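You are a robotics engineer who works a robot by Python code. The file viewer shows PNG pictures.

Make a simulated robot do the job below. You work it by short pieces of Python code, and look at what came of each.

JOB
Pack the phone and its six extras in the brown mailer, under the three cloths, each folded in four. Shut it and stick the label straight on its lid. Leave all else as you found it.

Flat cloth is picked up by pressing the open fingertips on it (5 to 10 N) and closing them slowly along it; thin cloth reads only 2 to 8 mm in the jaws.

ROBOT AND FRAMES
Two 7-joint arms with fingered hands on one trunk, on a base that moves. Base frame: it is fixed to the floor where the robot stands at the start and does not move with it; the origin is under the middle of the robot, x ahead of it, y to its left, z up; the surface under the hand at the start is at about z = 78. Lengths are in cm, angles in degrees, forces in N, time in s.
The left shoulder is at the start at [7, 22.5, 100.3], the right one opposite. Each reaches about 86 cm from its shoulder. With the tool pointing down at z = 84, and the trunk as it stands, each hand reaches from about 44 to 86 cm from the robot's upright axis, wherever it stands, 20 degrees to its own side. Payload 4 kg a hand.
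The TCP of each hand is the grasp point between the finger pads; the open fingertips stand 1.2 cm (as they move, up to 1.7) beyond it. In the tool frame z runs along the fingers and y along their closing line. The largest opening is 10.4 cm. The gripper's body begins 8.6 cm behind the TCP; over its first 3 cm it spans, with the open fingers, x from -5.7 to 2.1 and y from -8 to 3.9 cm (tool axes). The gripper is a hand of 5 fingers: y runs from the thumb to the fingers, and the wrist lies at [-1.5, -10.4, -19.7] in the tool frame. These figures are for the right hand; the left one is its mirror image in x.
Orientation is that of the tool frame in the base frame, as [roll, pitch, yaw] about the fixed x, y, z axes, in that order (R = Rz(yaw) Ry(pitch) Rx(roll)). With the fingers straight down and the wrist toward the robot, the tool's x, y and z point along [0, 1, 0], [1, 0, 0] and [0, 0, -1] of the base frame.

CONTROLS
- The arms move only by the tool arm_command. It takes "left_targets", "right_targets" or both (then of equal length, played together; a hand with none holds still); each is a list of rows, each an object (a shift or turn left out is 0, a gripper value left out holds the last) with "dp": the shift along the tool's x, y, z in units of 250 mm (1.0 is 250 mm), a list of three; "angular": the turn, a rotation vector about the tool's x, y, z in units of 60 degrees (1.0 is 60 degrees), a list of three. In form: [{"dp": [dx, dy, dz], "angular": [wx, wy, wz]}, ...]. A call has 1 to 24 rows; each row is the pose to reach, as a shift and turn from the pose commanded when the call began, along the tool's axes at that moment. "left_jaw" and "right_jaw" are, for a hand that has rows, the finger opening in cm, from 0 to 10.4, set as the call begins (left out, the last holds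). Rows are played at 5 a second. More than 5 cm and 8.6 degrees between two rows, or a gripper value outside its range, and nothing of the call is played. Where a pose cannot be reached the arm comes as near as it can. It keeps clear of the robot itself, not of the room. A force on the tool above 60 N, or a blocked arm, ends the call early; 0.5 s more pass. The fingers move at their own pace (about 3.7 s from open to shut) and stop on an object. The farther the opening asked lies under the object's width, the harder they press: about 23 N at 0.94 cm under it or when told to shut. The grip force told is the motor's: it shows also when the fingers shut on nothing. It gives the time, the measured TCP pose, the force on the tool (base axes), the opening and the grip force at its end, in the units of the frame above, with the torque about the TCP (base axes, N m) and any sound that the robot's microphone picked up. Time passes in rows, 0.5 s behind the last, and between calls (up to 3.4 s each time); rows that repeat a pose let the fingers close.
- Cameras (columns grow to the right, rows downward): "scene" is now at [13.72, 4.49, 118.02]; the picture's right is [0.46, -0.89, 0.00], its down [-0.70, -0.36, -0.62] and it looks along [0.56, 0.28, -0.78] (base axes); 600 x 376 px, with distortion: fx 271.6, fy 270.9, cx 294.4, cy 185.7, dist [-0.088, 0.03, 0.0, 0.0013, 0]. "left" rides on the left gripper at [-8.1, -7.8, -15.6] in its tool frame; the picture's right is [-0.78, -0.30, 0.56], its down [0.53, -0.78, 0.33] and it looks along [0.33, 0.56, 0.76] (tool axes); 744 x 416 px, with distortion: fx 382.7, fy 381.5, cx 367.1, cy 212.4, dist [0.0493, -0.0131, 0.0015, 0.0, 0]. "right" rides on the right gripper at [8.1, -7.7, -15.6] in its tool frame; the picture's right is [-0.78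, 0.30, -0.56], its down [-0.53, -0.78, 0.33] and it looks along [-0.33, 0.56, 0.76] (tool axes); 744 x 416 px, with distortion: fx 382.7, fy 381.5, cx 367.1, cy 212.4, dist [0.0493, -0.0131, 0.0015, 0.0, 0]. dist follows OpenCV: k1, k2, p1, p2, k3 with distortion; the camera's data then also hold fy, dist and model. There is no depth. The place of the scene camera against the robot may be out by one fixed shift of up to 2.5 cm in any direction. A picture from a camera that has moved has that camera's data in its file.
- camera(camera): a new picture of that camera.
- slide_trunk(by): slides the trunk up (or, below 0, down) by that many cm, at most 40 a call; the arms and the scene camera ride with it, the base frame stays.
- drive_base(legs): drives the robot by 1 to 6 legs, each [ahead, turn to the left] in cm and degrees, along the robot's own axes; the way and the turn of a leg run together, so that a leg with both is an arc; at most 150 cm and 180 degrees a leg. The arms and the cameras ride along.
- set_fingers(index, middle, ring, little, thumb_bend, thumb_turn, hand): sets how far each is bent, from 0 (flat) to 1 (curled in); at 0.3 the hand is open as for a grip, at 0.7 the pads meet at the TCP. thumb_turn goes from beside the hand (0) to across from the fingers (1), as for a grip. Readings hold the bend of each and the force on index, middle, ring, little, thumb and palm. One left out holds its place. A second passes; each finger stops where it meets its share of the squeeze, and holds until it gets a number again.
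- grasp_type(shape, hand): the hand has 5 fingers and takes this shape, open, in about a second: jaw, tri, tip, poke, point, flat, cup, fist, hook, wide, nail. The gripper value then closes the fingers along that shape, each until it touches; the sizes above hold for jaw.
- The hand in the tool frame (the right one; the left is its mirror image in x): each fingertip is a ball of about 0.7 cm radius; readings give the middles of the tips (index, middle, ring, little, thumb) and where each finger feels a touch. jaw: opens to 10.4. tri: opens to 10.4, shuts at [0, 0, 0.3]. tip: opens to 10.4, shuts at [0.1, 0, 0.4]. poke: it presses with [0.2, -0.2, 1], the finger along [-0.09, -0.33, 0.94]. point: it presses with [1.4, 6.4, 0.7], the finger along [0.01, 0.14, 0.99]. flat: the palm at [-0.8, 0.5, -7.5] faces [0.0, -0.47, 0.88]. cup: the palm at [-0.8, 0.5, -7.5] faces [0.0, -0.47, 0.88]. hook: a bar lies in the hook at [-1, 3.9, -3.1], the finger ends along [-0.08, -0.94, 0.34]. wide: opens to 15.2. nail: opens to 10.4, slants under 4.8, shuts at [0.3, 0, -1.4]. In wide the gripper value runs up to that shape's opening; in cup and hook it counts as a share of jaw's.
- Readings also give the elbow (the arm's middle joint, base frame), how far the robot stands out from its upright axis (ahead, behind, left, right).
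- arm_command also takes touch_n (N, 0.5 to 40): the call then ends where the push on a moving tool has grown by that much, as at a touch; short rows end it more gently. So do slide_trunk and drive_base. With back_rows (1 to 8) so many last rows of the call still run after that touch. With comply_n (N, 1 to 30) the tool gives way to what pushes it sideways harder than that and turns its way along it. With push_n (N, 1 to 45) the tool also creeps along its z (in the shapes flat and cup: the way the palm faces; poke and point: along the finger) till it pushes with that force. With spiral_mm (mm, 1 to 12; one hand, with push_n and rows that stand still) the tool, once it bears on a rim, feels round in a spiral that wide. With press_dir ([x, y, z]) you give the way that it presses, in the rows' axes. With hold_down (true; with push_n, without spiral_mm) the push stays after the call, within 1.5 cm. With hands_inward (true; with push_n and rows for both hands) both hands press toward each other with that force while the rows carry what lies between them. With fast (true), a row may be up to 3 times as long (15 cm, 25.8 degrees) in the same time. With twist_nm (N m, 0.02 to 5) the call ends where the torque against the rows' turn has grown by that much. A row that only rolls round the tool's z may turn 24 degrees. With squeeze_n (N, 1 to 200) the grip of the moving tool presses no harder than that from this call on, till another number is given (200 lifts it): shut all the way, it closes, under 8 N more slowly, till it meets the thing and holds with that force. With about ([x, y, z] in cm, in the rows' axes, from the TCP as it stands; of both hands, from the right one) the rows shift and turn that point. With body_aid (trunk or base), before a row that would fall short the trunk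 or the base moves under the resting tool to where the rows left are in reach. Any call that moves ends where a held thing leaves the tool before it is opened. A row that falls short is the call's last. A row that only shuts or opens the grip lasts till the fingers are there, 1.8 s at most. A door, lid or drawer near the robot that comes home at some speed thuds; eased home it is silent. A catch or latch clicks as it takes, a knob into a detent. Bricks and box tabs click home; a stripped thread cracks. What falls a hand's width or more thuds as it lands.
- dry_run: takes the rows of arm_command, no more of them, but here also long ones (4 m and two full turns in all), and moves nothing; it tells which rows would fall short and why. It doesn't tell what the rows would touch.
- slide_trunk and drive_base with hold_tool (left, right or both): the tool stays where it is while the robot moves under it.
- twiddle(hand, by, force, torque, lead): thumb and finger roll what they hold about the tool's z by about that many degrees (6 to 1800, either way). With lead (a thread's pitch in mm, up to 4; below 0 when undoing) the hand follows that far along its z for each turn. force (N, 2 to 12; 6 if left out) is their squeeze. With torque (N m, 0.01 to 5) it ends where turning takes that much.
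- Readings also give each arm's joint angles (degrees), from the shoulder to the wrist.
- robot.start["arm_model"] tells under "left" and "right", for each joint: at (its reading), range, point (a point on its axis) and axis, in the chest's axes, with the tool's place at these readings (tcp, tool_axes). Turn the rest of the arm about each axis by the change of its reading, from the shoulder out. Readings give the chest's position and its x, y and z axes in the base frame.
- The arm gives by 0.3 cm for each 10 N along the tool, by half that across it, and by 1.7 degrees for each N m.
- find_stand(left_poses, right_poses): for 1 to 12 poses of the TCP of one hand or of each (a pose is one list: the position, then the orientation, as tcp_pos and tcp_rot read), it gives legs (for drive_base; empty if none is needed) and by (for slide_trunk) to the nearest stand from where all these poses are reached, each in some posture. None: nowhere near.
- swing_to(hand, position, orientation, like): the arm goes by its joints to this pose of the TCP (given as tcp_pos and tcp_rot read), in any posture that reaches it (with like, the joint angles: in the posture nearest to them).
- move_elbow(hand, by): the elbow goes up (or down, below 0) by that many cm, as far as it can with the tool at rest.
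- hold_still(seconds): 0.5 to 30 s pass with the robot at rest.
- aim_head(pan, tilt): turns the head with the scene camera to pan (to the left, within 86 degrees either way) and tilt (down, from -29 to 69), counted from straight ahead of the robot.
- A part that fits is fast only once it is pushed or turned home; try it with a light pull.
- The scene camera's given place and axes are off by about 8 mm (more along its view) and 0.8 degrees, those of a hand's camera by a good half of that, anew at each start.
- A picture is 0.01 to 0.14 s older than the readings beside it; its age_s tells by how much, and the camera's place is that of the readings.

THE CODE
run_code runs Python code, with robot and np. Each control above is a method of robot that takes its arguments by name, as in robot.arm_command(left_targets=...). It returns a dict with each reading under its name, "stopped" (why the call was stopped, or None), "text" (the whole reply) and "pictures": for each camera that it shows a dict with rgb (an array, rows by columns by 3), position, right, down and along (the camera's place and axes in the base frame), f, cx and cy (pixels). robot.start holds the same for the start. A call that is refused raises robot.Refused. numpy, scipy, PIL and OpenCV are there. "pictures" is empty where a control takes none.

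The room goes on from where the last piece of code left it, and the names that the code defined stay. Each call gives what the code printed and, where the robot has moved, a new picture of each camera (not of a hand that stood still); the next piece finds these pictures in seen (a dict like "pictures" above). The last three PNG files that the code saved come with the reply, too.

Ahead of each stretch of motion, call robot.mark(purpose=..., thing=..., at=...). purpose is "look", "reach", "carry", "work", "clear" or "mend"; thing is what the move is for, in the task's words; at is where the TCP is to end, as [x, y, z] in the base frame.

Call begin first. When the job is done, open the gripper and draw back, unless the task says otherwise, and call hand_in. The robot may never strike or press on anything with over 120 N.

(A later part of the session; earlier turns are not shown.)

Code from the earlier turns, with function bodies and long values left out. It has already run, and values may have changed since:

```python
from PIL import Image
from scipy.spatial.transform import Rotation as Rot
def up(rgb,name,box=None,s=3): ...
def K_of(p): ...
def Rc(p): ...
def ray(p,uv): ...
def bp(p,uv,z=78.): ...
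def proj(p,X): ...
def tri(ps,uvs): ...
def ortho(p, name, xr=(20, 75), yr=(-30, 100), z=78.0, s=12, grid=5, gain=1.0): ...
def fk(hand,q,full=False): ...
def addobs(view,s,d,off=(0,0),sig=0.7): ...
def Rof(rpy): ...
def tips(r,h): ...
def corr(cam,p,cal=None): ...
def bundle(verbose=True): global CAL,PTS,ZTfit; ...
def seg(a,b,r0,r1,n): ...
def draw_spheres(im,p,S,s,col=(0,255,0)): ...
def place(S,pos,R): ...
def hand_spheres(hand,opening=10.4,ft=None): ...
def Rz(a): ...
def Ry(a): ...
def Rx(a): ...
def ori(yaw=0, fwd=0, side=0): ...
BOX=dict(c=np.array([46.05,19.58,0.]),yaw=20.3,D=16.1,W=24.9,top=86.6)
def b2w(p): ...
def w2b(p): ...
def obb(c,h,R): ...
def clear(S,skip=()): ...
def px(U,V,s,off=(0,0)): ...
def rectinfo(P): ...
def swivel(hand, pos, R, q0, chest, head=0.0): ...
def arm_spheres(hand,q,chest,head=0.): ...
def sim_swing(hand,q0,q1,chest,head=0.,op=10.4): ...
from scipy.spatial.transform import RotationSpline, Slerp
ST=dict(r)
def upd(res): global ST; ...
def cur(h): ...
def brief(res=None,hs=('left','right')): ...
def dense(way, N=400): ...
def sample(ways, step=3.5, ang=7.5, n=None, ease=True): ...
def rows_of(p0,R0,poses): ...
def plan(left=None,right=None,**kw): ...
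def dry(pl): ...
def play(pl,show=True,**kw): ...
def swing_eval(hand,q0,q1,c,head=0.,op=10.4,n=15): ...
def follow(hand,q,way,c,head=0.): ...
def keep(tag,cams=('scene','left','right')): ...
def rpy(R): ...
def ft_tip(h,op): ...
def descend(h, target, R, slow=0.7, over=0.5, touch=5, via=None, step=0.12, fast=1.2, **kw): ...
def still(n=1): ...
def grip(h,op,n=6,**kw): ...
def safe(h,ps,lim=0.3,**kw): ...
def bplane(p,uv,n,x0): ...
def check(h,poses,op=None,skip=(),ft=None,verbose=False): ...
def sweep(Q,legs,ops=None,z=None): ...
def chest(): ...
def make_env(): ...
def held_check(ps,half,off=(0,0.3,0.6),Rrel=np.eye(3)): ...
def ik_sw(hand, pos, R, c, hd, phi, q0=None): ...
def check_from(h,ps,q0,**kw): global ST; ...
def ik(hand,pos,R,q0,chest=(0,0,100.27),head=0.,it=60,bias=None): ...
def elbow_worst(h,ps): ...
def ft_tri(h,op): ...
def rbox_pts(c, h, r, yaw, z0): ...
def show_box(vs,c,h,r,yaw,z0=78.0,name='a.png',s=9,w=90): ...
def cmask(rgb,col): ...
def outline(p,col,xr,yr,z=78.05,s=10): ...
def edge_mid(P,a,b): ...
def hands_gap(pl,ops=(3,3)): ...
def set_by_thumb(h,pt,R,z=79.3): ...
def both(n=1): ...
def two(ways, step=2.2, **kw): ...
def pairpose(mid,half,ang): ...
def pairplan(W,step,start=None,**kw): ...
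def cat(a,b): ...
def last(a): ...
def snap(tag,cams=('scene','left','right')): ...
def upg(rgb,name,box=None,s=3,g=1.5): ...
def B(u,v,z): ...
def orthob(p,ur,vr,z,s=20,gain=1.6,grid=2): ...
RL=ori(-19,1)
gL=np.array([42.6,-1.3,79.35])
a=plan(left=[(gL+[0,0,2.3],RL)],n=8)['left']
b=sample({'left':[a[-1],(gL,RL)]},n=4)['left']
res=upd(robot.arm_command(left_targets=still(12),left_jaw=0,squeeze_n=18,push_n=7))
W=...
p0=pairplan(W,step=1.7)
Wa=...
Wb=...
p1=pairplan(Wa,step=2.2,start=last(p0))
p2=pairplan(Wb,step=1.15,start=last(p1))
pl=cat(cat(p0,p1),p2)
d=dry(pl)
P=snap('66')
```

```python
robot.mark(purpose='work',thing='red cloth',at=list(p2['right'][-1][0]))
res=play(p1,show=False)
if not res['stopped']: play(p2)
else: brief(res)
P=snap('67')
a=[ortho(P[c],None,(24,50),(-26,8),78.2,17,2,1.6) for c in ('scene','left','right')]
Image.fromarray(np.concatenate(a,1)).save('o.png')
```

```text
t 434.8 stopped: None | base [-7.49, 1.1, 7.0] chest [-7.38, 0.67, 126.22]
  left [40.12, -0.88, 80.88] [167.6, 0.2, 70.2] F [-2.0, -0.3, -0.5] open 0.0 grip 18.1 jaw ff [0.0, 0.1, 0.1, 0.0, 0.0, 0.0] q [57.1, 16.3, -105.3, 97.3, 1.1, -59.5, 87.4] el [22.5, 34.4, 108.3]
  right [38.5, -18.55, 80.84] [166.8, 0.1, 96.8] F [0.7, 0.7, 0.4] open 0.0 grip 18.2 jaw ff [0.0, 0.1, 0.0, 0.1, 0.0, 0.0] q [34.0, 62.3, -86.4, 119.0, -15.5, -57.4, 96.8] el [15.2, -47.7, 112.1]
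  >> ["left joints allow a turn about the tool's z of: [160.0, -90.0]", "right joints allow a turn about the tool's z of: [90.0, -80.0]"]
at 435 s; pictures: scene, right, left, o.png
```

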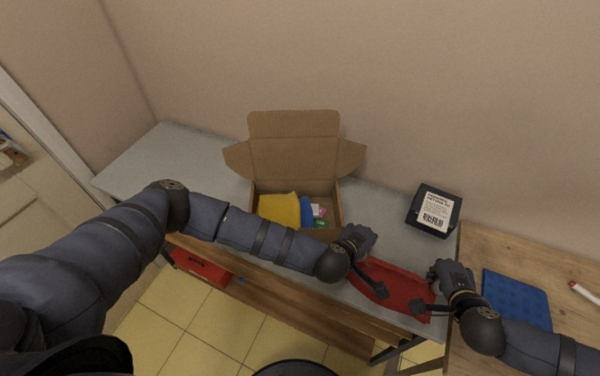

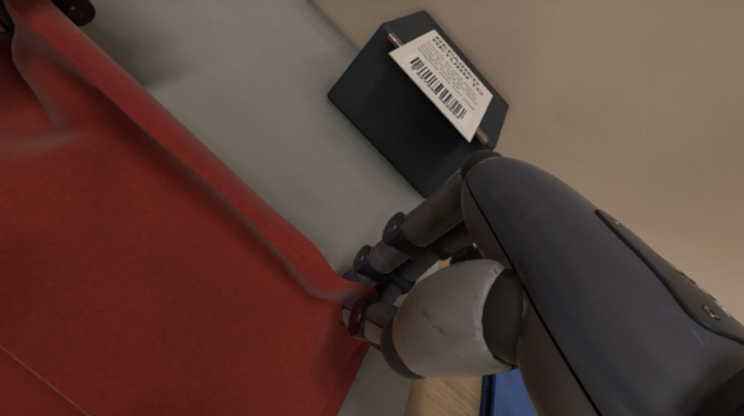

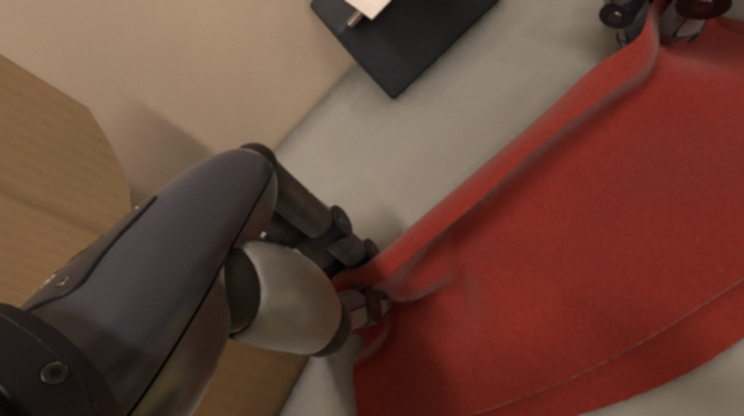

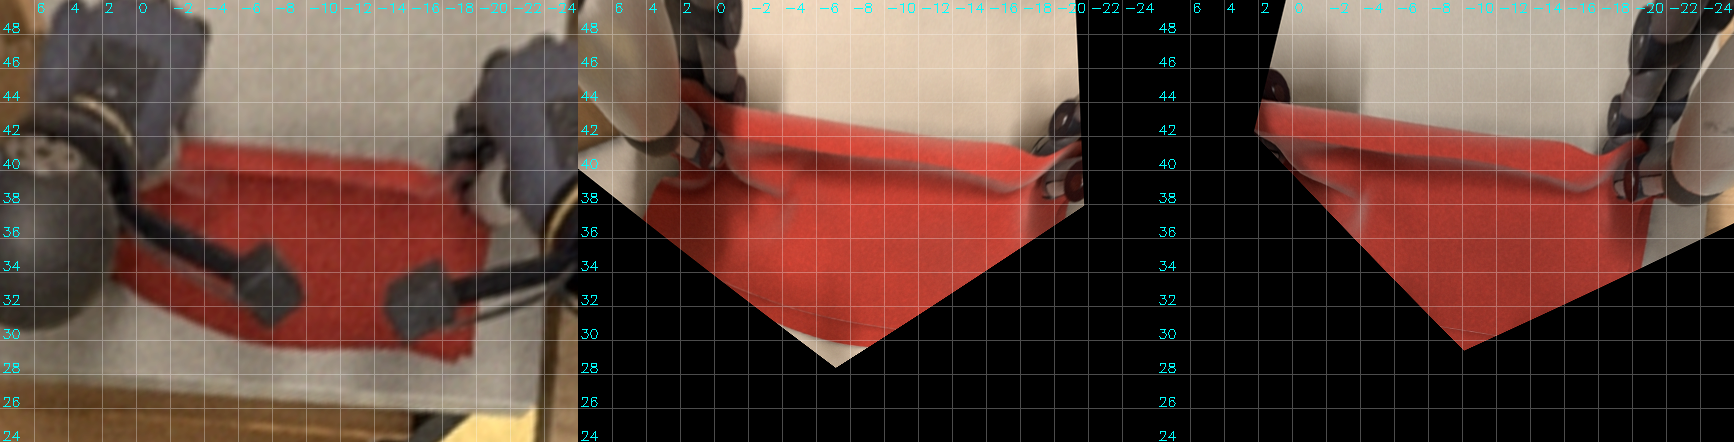

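```python
pL,RL=cur('left');pR,RR=cur('right')
R2L,R2R=ori(-21,0),ori(8,2)
pl=plan(left=[(pL+[3.0,-0.4,0],R2L)],right=[(pR+[3.0,0,-0.1],R2R)],n=10,ease=False)
p2=sample({'left':[pl['left'][-1],(pL+[4.0,-0.6,3.5],R2L),(pL+[2.5,0,9],ori(-18,0)),(np.array([36,6,92]),ori(-12,0))],'right':[pl['right'][-1],(pR+[3.5,0.3,3.2],R2R),(np.array([38,-14,86.5]),ori(30,0))]},step=1.9)
pl=cat(pl,p2)
safe('right',pl['right'],op=6,lim=.9);safe('left',pl['left'],op=6,lim=.9);assert hands_gap(pl,(6,6))>0.7
robot.mark(purpose='clear',thing='red cloth',at=list(pl['right'][-1][0]))
play(pl,left_jaw=6,right_jaw=6)
P=snap('68')
a=[ortho(P[c],None,(24,50),(-26,8),78.2,17,2,1.6) for c in ('scene','left','right')]
Image.fromarray(np.concatenate(a,1)).save('o.png')
```

```text
right 22 rows; hand (2.45, 'label', 35, 11) arm (11.38, 'table', 16, 0) ikerr 0.02 q [ 54.  64. -90. 123.  25. -48.  59.] elbow [ 19. -48. 117.]
left 22 rows; hand (1.92, 'sideR', 41, 0) arm (6.21, 'sideR', 16, 9) ikerr 0.01 q [  73.   27. -101.  120.   30.  -76.   85.] elbow [ 24.  40. 117.]
hands gap (1.31, 10, 56, 56)
t 439.5 stopped: None | base [-7.48, 1.1, 7.0] chest [-7.41, 0.72, 126.27]
  left [35.95, 6.0, 92.1] [179.8, 0.1, 78.2] F [1.0, -2.2, -1.1] open 6.05 grip 0.1 jaw ff [0.0, 0.0, 0.0, 0.0, 0.1, 0.1] q [72.2, 26.6, -100.5, 120.0, 29.3, -76.6, 84.8] el [23.9, 40.2, 116.6]
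  right [38.01, -13.96, 86.63] [179.8, 0.2, 120.1] F [0.9, 1.0, -0.4] open 6.02 grip 0.0 jaw ff [0.0, 0.0, 0.1, 0.1, 0.1, 0.0] q [53.7, 63.8, -89.9, 123.4, 24.9, -48.0, 58.3] el [18.8, -47.7, 116.6]
  >> ["left joints allow a turn about the tool's z of: [60.0, -100.0]", "right joints allow a turn about the tool's z of: [120.0, -30.0]"]
at 440 s; pictures: scene, right, left, o.png
```

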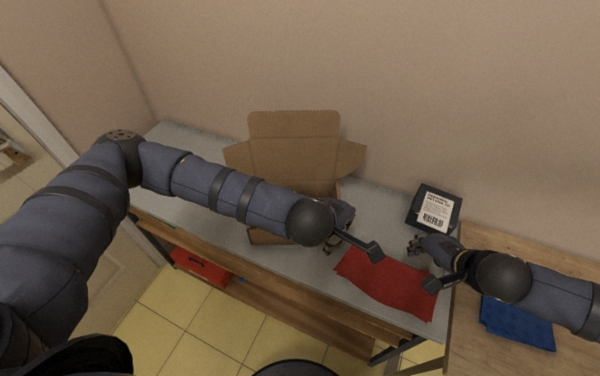

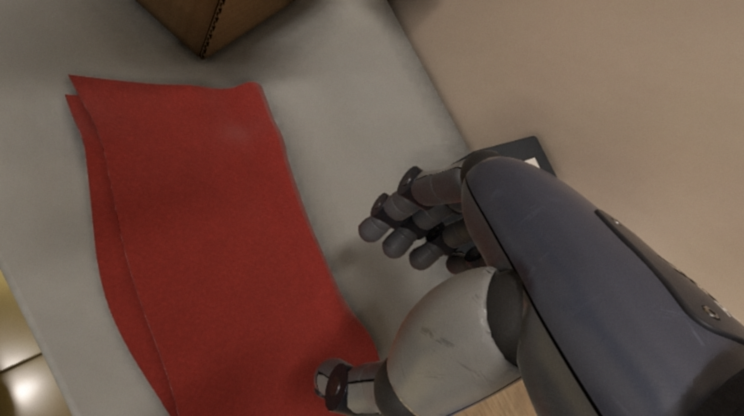

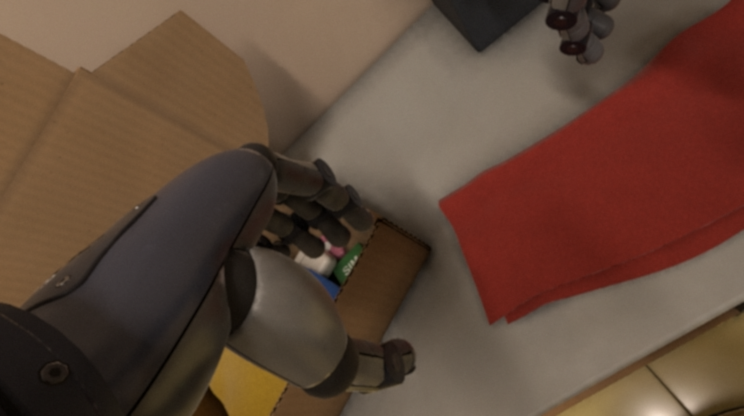

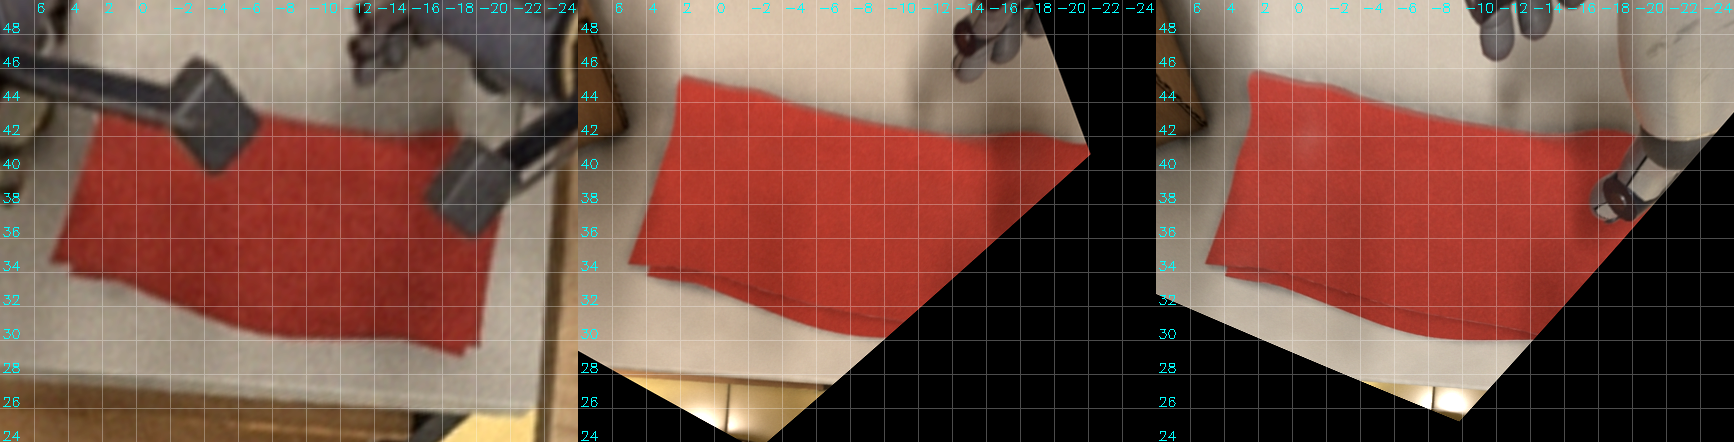

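```python
def hs(h,inward=45,pitch=20,roll=0):
    sg=1 if h=='left' else -1
    a=np.radians(BOX['yaw']-sg*inward);p=np.radians(pitch)
    z=np.array([np.cos(p)*np.cos(a),np.cos(p)*np.sin(a),-np.sin(p)]);y0=sg*np.array([-np.sin(a),np.cos(a),0])
    upv=np.array([0,0,1.]);upv-=z*(upv@z);upv/=np.linalg.norm(upv)
    y=y0*np.cos(np.radians(roll))+upv*np.sin(np.radians(roll))
    return np.c_[np.cross(y,z),y,z]
def B(u,v,z): return b2w([u,v,z])
RR=ori(79.5,1,0);g=np.array([36.5,-8.6,79.45])
RLh=hs('left',40,20,0)
pll=plan(left=[(B(-13,6,96),Slerp([0,1],Rot.from_matrix([cur('left')[1],RLh]))(0.45).as_matrix()),(B(-6,18,97),RLh)],step=3,ang=8)['left']
pr=plan(right=[(np.array([37,-11,85]),ori(55,0,0)),(g+[0,0,2.2],RR),(g,RR)],n=len(pll))['right']
pl={'left':pll,'right':pr};print(len(pll))
safe('right',pl['right'],op=7.5,lim=.9);safe('left',pl['left'],op=10.4,lim=.9);elbow_worst('left',pll);assert hands_gap(pl,(10.4,7.5))>1;d=dry(pl)
assert 'every row is in reach' in d['text']
robot.mark(purpose='reach',thing='red cloth',at=list(g))
play(pl,right_jaw=7.5,left_jaw=10.4)
res=upd(robot.arm_command(right_targets=still(6),push_n=9));brief(res,('right',));print(tips(ST,'right'))
res=upd(robot.arm_command(right_targets=still(15),right_jaw=0,squeeze_n=18,push_n=8));brief(res,('right',))
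p,R=cur('right')
pl=plan(right=[(p+[0.5,0,5],R)],step=1.3)
robot.mark(purpose='work',thing='red cloth',at=list(pl['right'][-1][0]))
play(pl)
P=snap('69')
upg(P['scene']['rgb'],'s.png',(310,200,490,350),6,1.6)
upg(P['right']['rgb'],'r.png',(100,100,600,416),2.5,1.9)
```

```text
15
right 15 rows; hand (6.4, 'label', 47, 0) arm (11.37, 'table', 16, 14) ikerr 0.01 q [  71.   49. -117.  102.   84.  -17.  -25.] elbow [ 26. -42. 118.]
left 15 rows; hand (5.17, 'front', 31, 0) arm (17.11, 'front', 16, 14) ikerr 0.23 q [-17.  60. -30. 132. -41. -62. 170.] elbow [-10.  51. 109.]
worst elbow (36.66, 'wall', 11, 0, np.float64(34.0))
hands gap (9.34, 0, 56, 56)
dry: every row is in reach
left fingertips at the last pose, as now bent (base frame): [[35.9, 37.6, 97.6], [35.4, 37.8, 96.0], [34.5, 38.2, 94.6], [33.0, 39.0, 93.5], [33.1, 30.7, 97.0]]
right fingertips at the last pose, as now bent (base frame): [[36.6, -4.9, 79.1], [38.2, -5.2, 79.1], [39.8, -5.5, 79.5], [41.4, -5.5, 80.6], [35.8, -12.4, 79.0]]
t 443.2 stopped: None | base [-7.48, 1.1, 7.0] chest [-7.38, 0.7, 126.2]
  left [34.12, 34.4, 97.1] [179.7, 69.6, 160.1] F [0.1, -2.0, 0.8] open 10.18 grip 0.1 jaw ff [0.1, 0.0, 0.0, 0.1, 0.0, 0.0] q [-12.9, 62.8, -34.7, 132.8, -40.8, -64.5, 172.3] el [-8.6, 52.3, 110.1]
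  right [36.45, -8.62, 79.39] [179.1, -0.4, 169.2] F [0.4, 0.7, 1.0] open 7.51 grip 0.1 jaw ff [0.0, 0.0, 0.0, 0.0, 0.0, 0.0] q [72.5, 49.0, -119.0, 102.0, 84.4, -15.9, -24.2] el [26.5, -41.8, 118.4]
  >> ["left joints allow a turn about the tool's z of: [160.0, -120.0]", "right joints allow a turn about the tool's z of: [0.0, 0.0]"]
t 444.9 stopped: None | base [-7.49, 1.1, 7.0] chest [-7.52, 0.74, 126.21]
  right [36.53, -8.58, 79.22] [179.3, -0.2, 169.1] F [-1.2, -0.3, 8.8] open 7.39 grip 0.0 jaw ff [0.0, 0.0, 0.0, 0.0, 0.0, 0.0] q [72.3, 48.7, -118.9, 101.5, 84.2, -15.9, -24.0] el [26.6, -41.7, 118.3]
  >> ['left_mean force: [0.24, -1.74, 0.64]', 'right_mean force: [-1.12, -0.14, 7.3]', "right joints allow a turn about the tool's z of: [0.0, 0.0]"]
[[ 36.8   -4.06  78.87]
 [ 38.46  -4.39  78.85]
 [ 40.09  -4.67  79.23]
 [ 41.62  -4.95  80.6 ]
 [ 35.56 -13.11  78.8 ]]
t 451.6 stopped: None | base [-7.49, 1.1, 7.0] chest [-7.5, 0.71, 126.21]
  right [36.55, -8.68, 79.2] [179.2, -0.2, 169.1] F [-0.8, -0.9, 9.4] open 0.22 grip 18.5 jaw ff [0.0, 0.0, 0.1, 0.0, 0.0, 0.0] q [72.1, 48.8, -118.8, 101.4, 84.5, -15.9, -24.6] el [26.5, -41.7, 118.2]
  >> ['left_mean force: [1.15, -1.28, -0.06]', 'right_mean force: [-0.23, -0.89, 8.06]', "right joints allow a turn about the tool's z of: [0.0, 0.0]"]
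t 453.3 stopped: None | base [-7.49, 1.1, 7.0] chest [-7.39, 0.7, 126.21]
  right [36.91, -8.66, 83.86] [179.1, -0.4, 169.1] F [0.6, 0.4, 0.3] open 0.19 grip 18.3 jaw ff [0.0, 0.1, 0.0, 0.0, 0.0, 0.1] q [76.9, 52.5, -116.8, 107.4, 85.1, -21.2, -22.5] el [25.8, -43.2, 120.5]
  >> ["right joints allow a turn about the tool's z of: [0.0, 0.0]"]
at 453 s; pictures: scene, right, left, s.png, r.png
```

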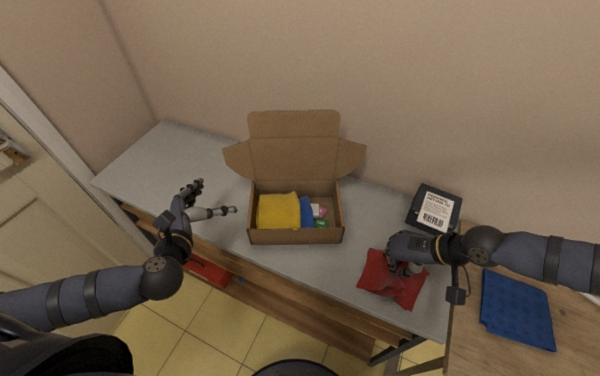

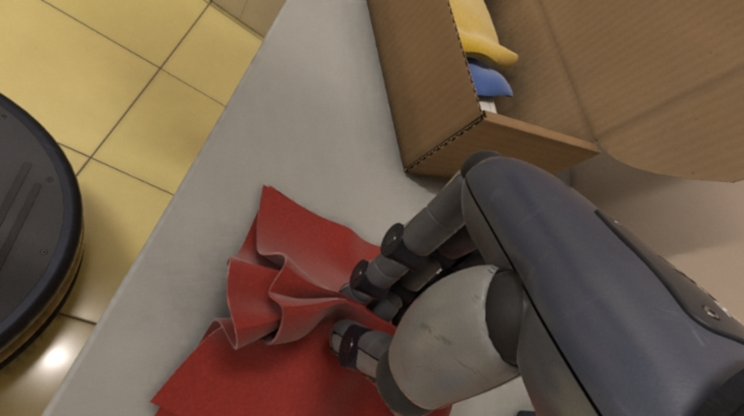

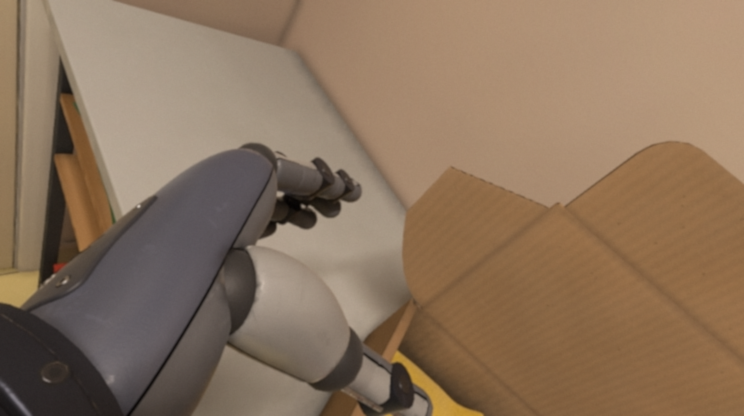

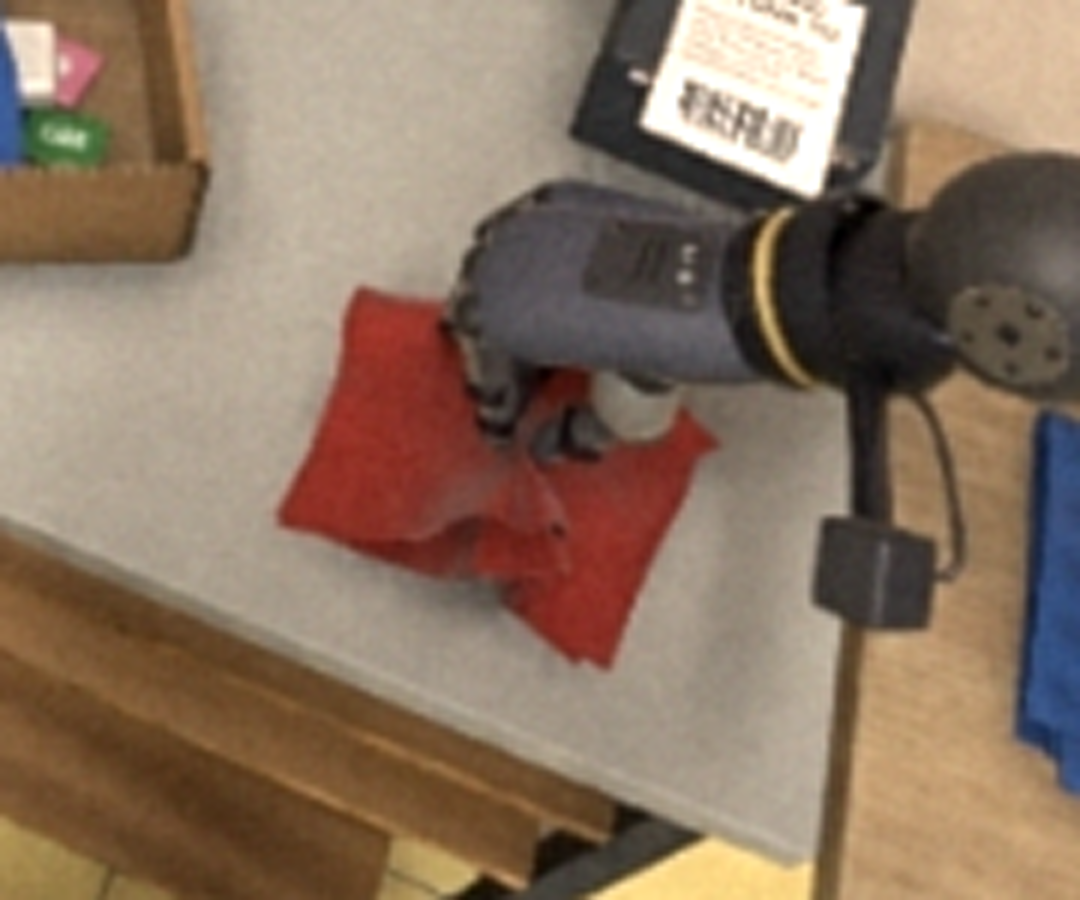

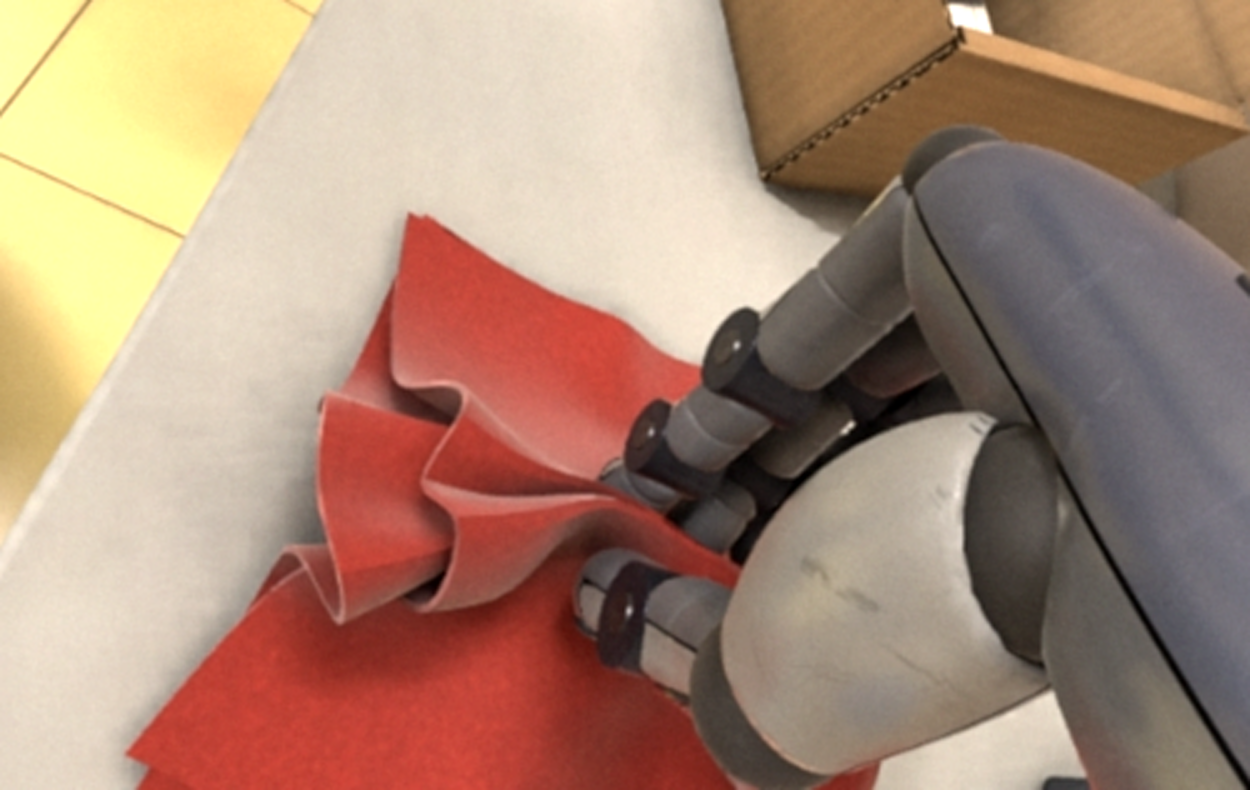

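```python
print(ST['right_fingertips'])
RB=ori(110.4,0,0)
p1=plan(right=[(np.array([39,-7.8,88.6]),ori(84)),(np.array([47.5,-3,89.5]),ori(101)),(B(-0.4,-19,89.3),RB),(B(-0.4,-15.5,89.1),ori(110.4,-2))],step=2.0)
p2=sample({'right':[p1['right'][-1],(B(-0.4,-11.5,88.8),ori(110.4,-3)),(B(-0.4,-7,88.2),ori(110.4,-4)),(B(-0.4,-4,86),ori(110.4,-6)),(B(-0.4,-2.0,83.9),ori(110.4,-8))]},n=15)
pl=cat(p1,p2)
safe('right',pl['right'],op=0,lim=.7);assert hands_gap({'left':[cur('left')]*len(pl['right']),'right':pl['right']},(10.4,0))>1;d=dry(pl)
assert 'every row is in reach' in d['text']
robot.mark(purpose='carry',thing='red cloth',at=list(p2['right'][-1][0]))
res=play(p1,show=False)
if not res['stopped']: play(p2)
else: brief(res)
P=snap('70')
upg(P['scene']['rgb'],'s.png',(230,160,370,260),8,1.8)
upg(P['right']['rgb'],'r.png',(0,60,600,416),2.2,1.9)
```

```text
[[0.5, -0.43, 0.18], [-1.12, -0.43, 0.22], [-2.75, -0.06, 0.09], [-4.31, 2.24, -1.22], [0.02, -2.09, 0.23]]
right 30 rows; hand (1.35, 'sideR', 31, 18) arm (3.0, 'lid', 12, 27) ikerr 0.02 q [  73.   -6. -105.   40.  118.  -55.  -69.] elbow [ 32. -12. 116.]
hands gap (13.42, 29, 55, 7)
dry: every row is in reach
right fingertips at the last pose, as now bent (base frame): [[45.9, 17.1, 83.8], [47.4, 17.6, 83.8], [48.8, 18.6, 83.9], [49.5, 21.3, 84.9], [47.0, 15.7, 84.0]]
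t 460.3 stopped: None | base [-7.48, 1.1, 7.0] chest [-7.39, 0.73, 126.3]
  right [46.34, 17.61, 83.97] [-172.0, 0.0, -159.5] F [1.9, 0.7, -0.2] open 0.12 grip 18.2 jaw ff [0.1, 0.1, 0.0, 0.0, 0.0, 0.0] q [70.9, -5.7, -99.3, 40.0, 111.3, -56.8, -67.9] el [32.1, -11.9, 115.3]
  >> ["right joints allow a turn about the tool's z of: [30.0, -10.0]"]
at 460 s; pictures: scene, right, s.png, r.png
```

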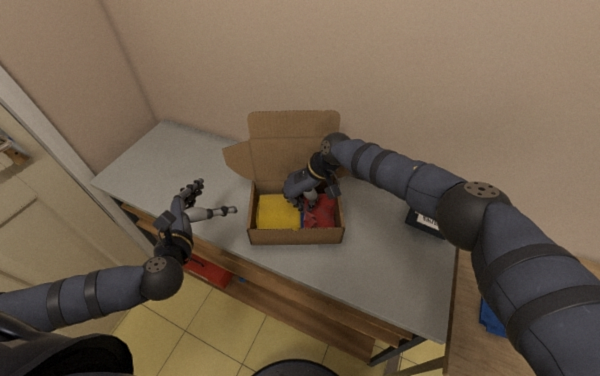

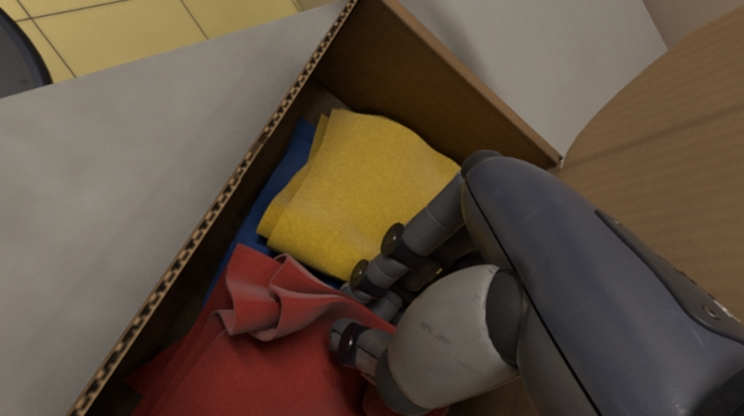

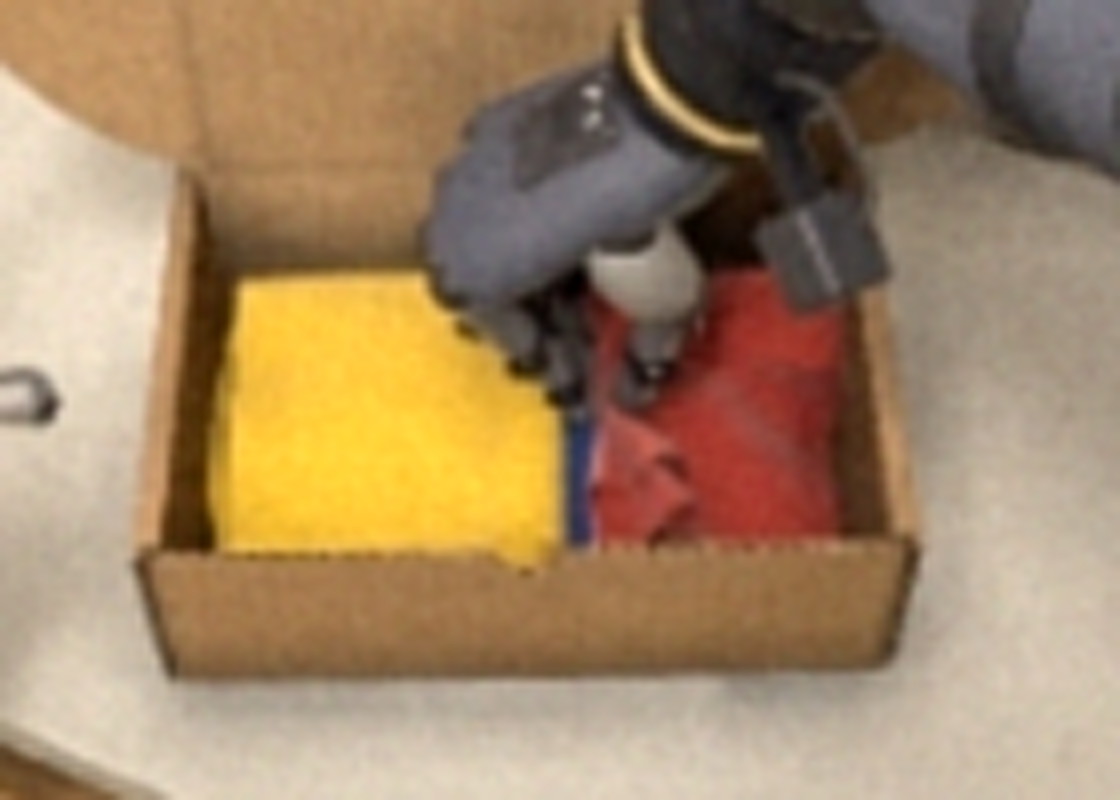

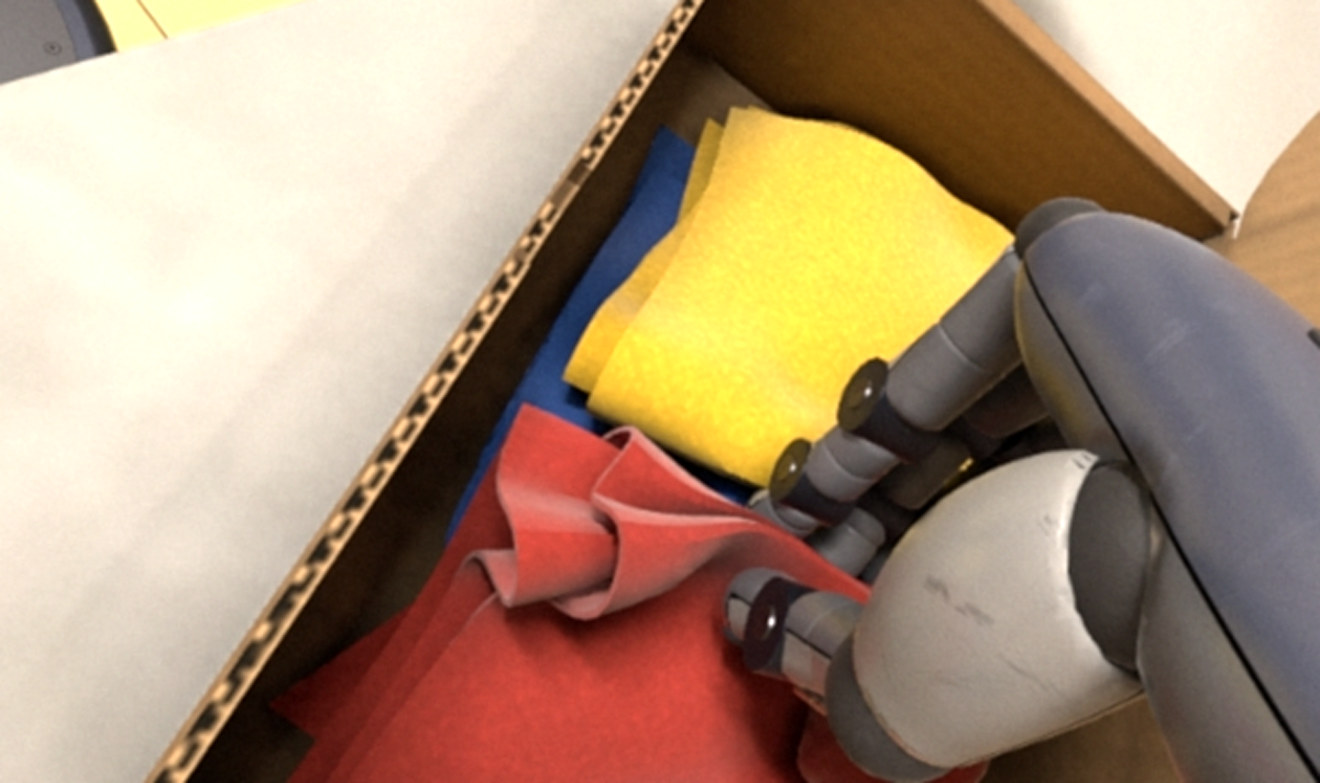

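```python
a=plan(right=[(B(-0.4,1.7,84.1),ori(110.4,-3))],n=10,ease=False)['right']
b=sample({'right':[a[-1],(B(-0.4,3.0,86),ori(110.4,0)),(B(-1.5,2,92),ori(100,0))]},n=7)['right']
pl={'right':a+b}
safe('right',pl['right'],op=6,lim=.7);d=dry(pl)
assert 'every row is in reach' in d['text']
robot.mark(purpose='clear',thing='red cloth',at=list(pl['right'][-1][0]))
play(pl,right_jaw=6)
P=snap('71')
upg(P['scene']['rgb'],'s.png',(230,160,370,260),8,1.8)
upg(P['right']['rgb'],'r.png',(0,60,600,416),2.2,1.9)
```

```text
right 17 rows; hand (2.51, 'lid', 40, 10) arm (2.96, 'lid', 12, 10) ikerr 0.02 q [ 78.   2. -99.  62. 110. -46. -45.] elbow [ 34. -16. 119.]
dry: every row is in reach
right fingertips at the last pose, as now bent (base frame): [[43.4, 20.6, 91.8], [45.0, 20.7, 91.8], [46.5, 21.4, 91.9], [47.9, 22.3, 93.3], [44.1, 18.9, 91.8]]
t 464.3 stopped: None | base [-7.49, 1.1, 7.0] chest [-7.41, 0.73, 126.3]
  right [43.77, 20.98, 91.99] [-179.9, 0.2, -170.1] F [1.1, 1.4, -0.2] open 6.19 grip 0.1 jaw ff [0.0, 0.0, 0.1, 0.0, 0.0, 0.0] q [76.0, 2.7, -95.0, 62.7, 104.5, -48.7, -42.8] el [34.0, -16.5, 118.2]
  >> ["right joints allow a turn about the tool's z of: [20.0, -40.0]"]
at 464 s; pictures: scene, right, s.png, r.png
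```

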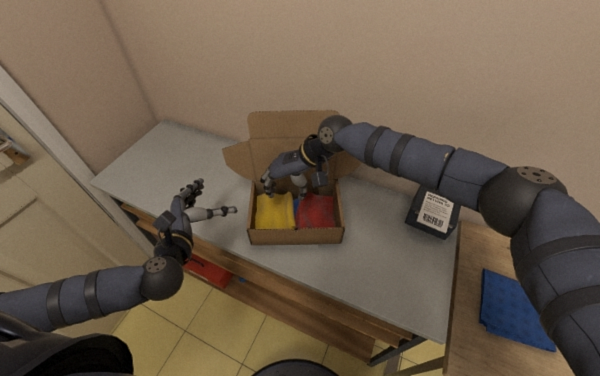

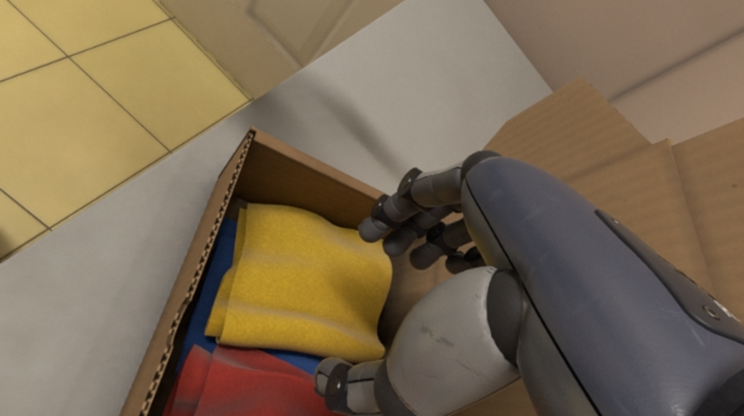

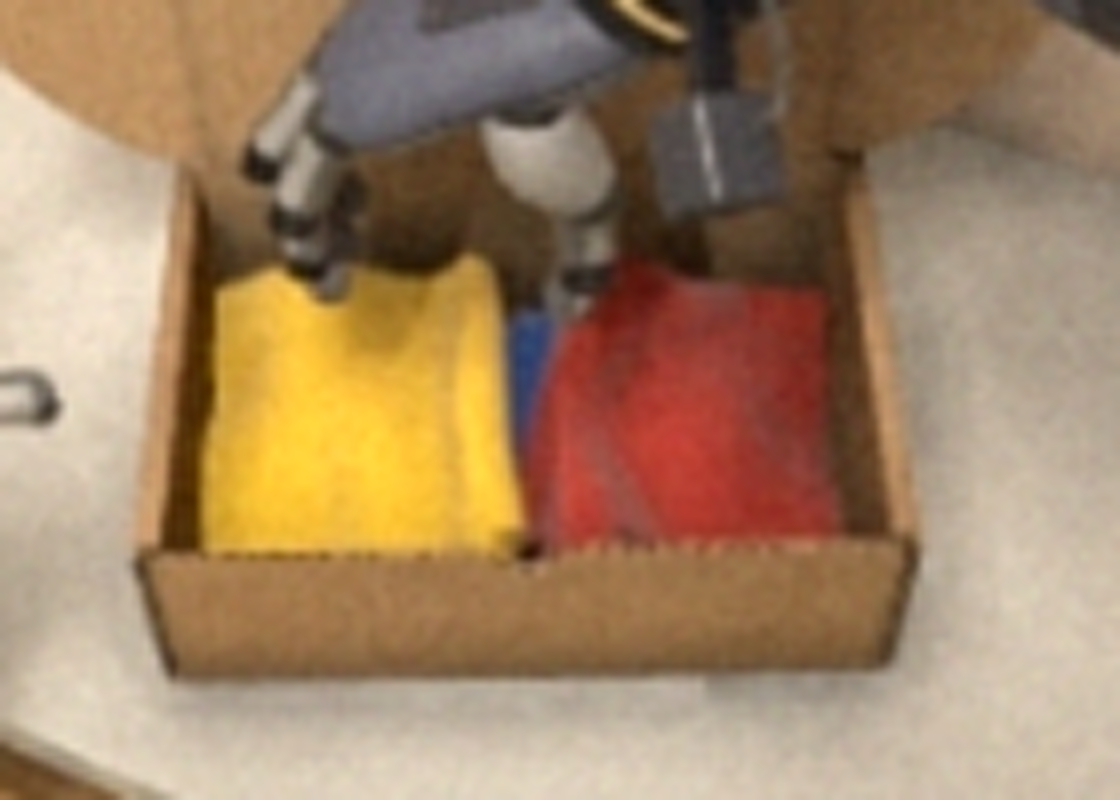

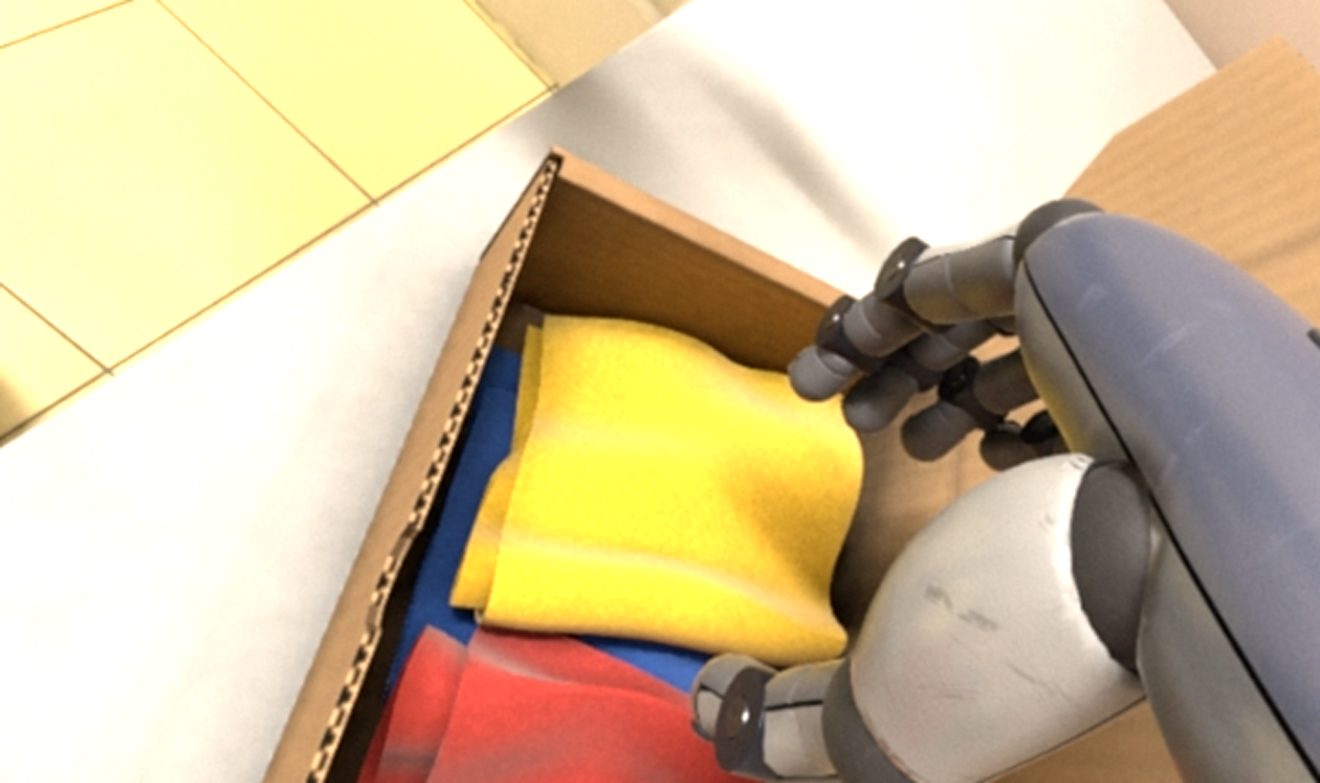

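```python
a=[orthob(P['right'],(-10,10),(-14,14),81.5,22,1.7),orthob(P['scene'],(-10,10),(-14,14),81.5,22,1.8),orthob(P['left'],(-10,10),(-14,14),81.5,22,1.6)]
Image.fromarray(np.concatenate(a,1)).save('o.png')
upg(P['scene']['rgb'],'s.png',(245,180,350,240),14,2.2)
upg(P['right']['rgb'],'r.png',(130,300,400,416),5,2.3)
```

```text
at 464 s; pictures: o.png, s.png, r.png
```

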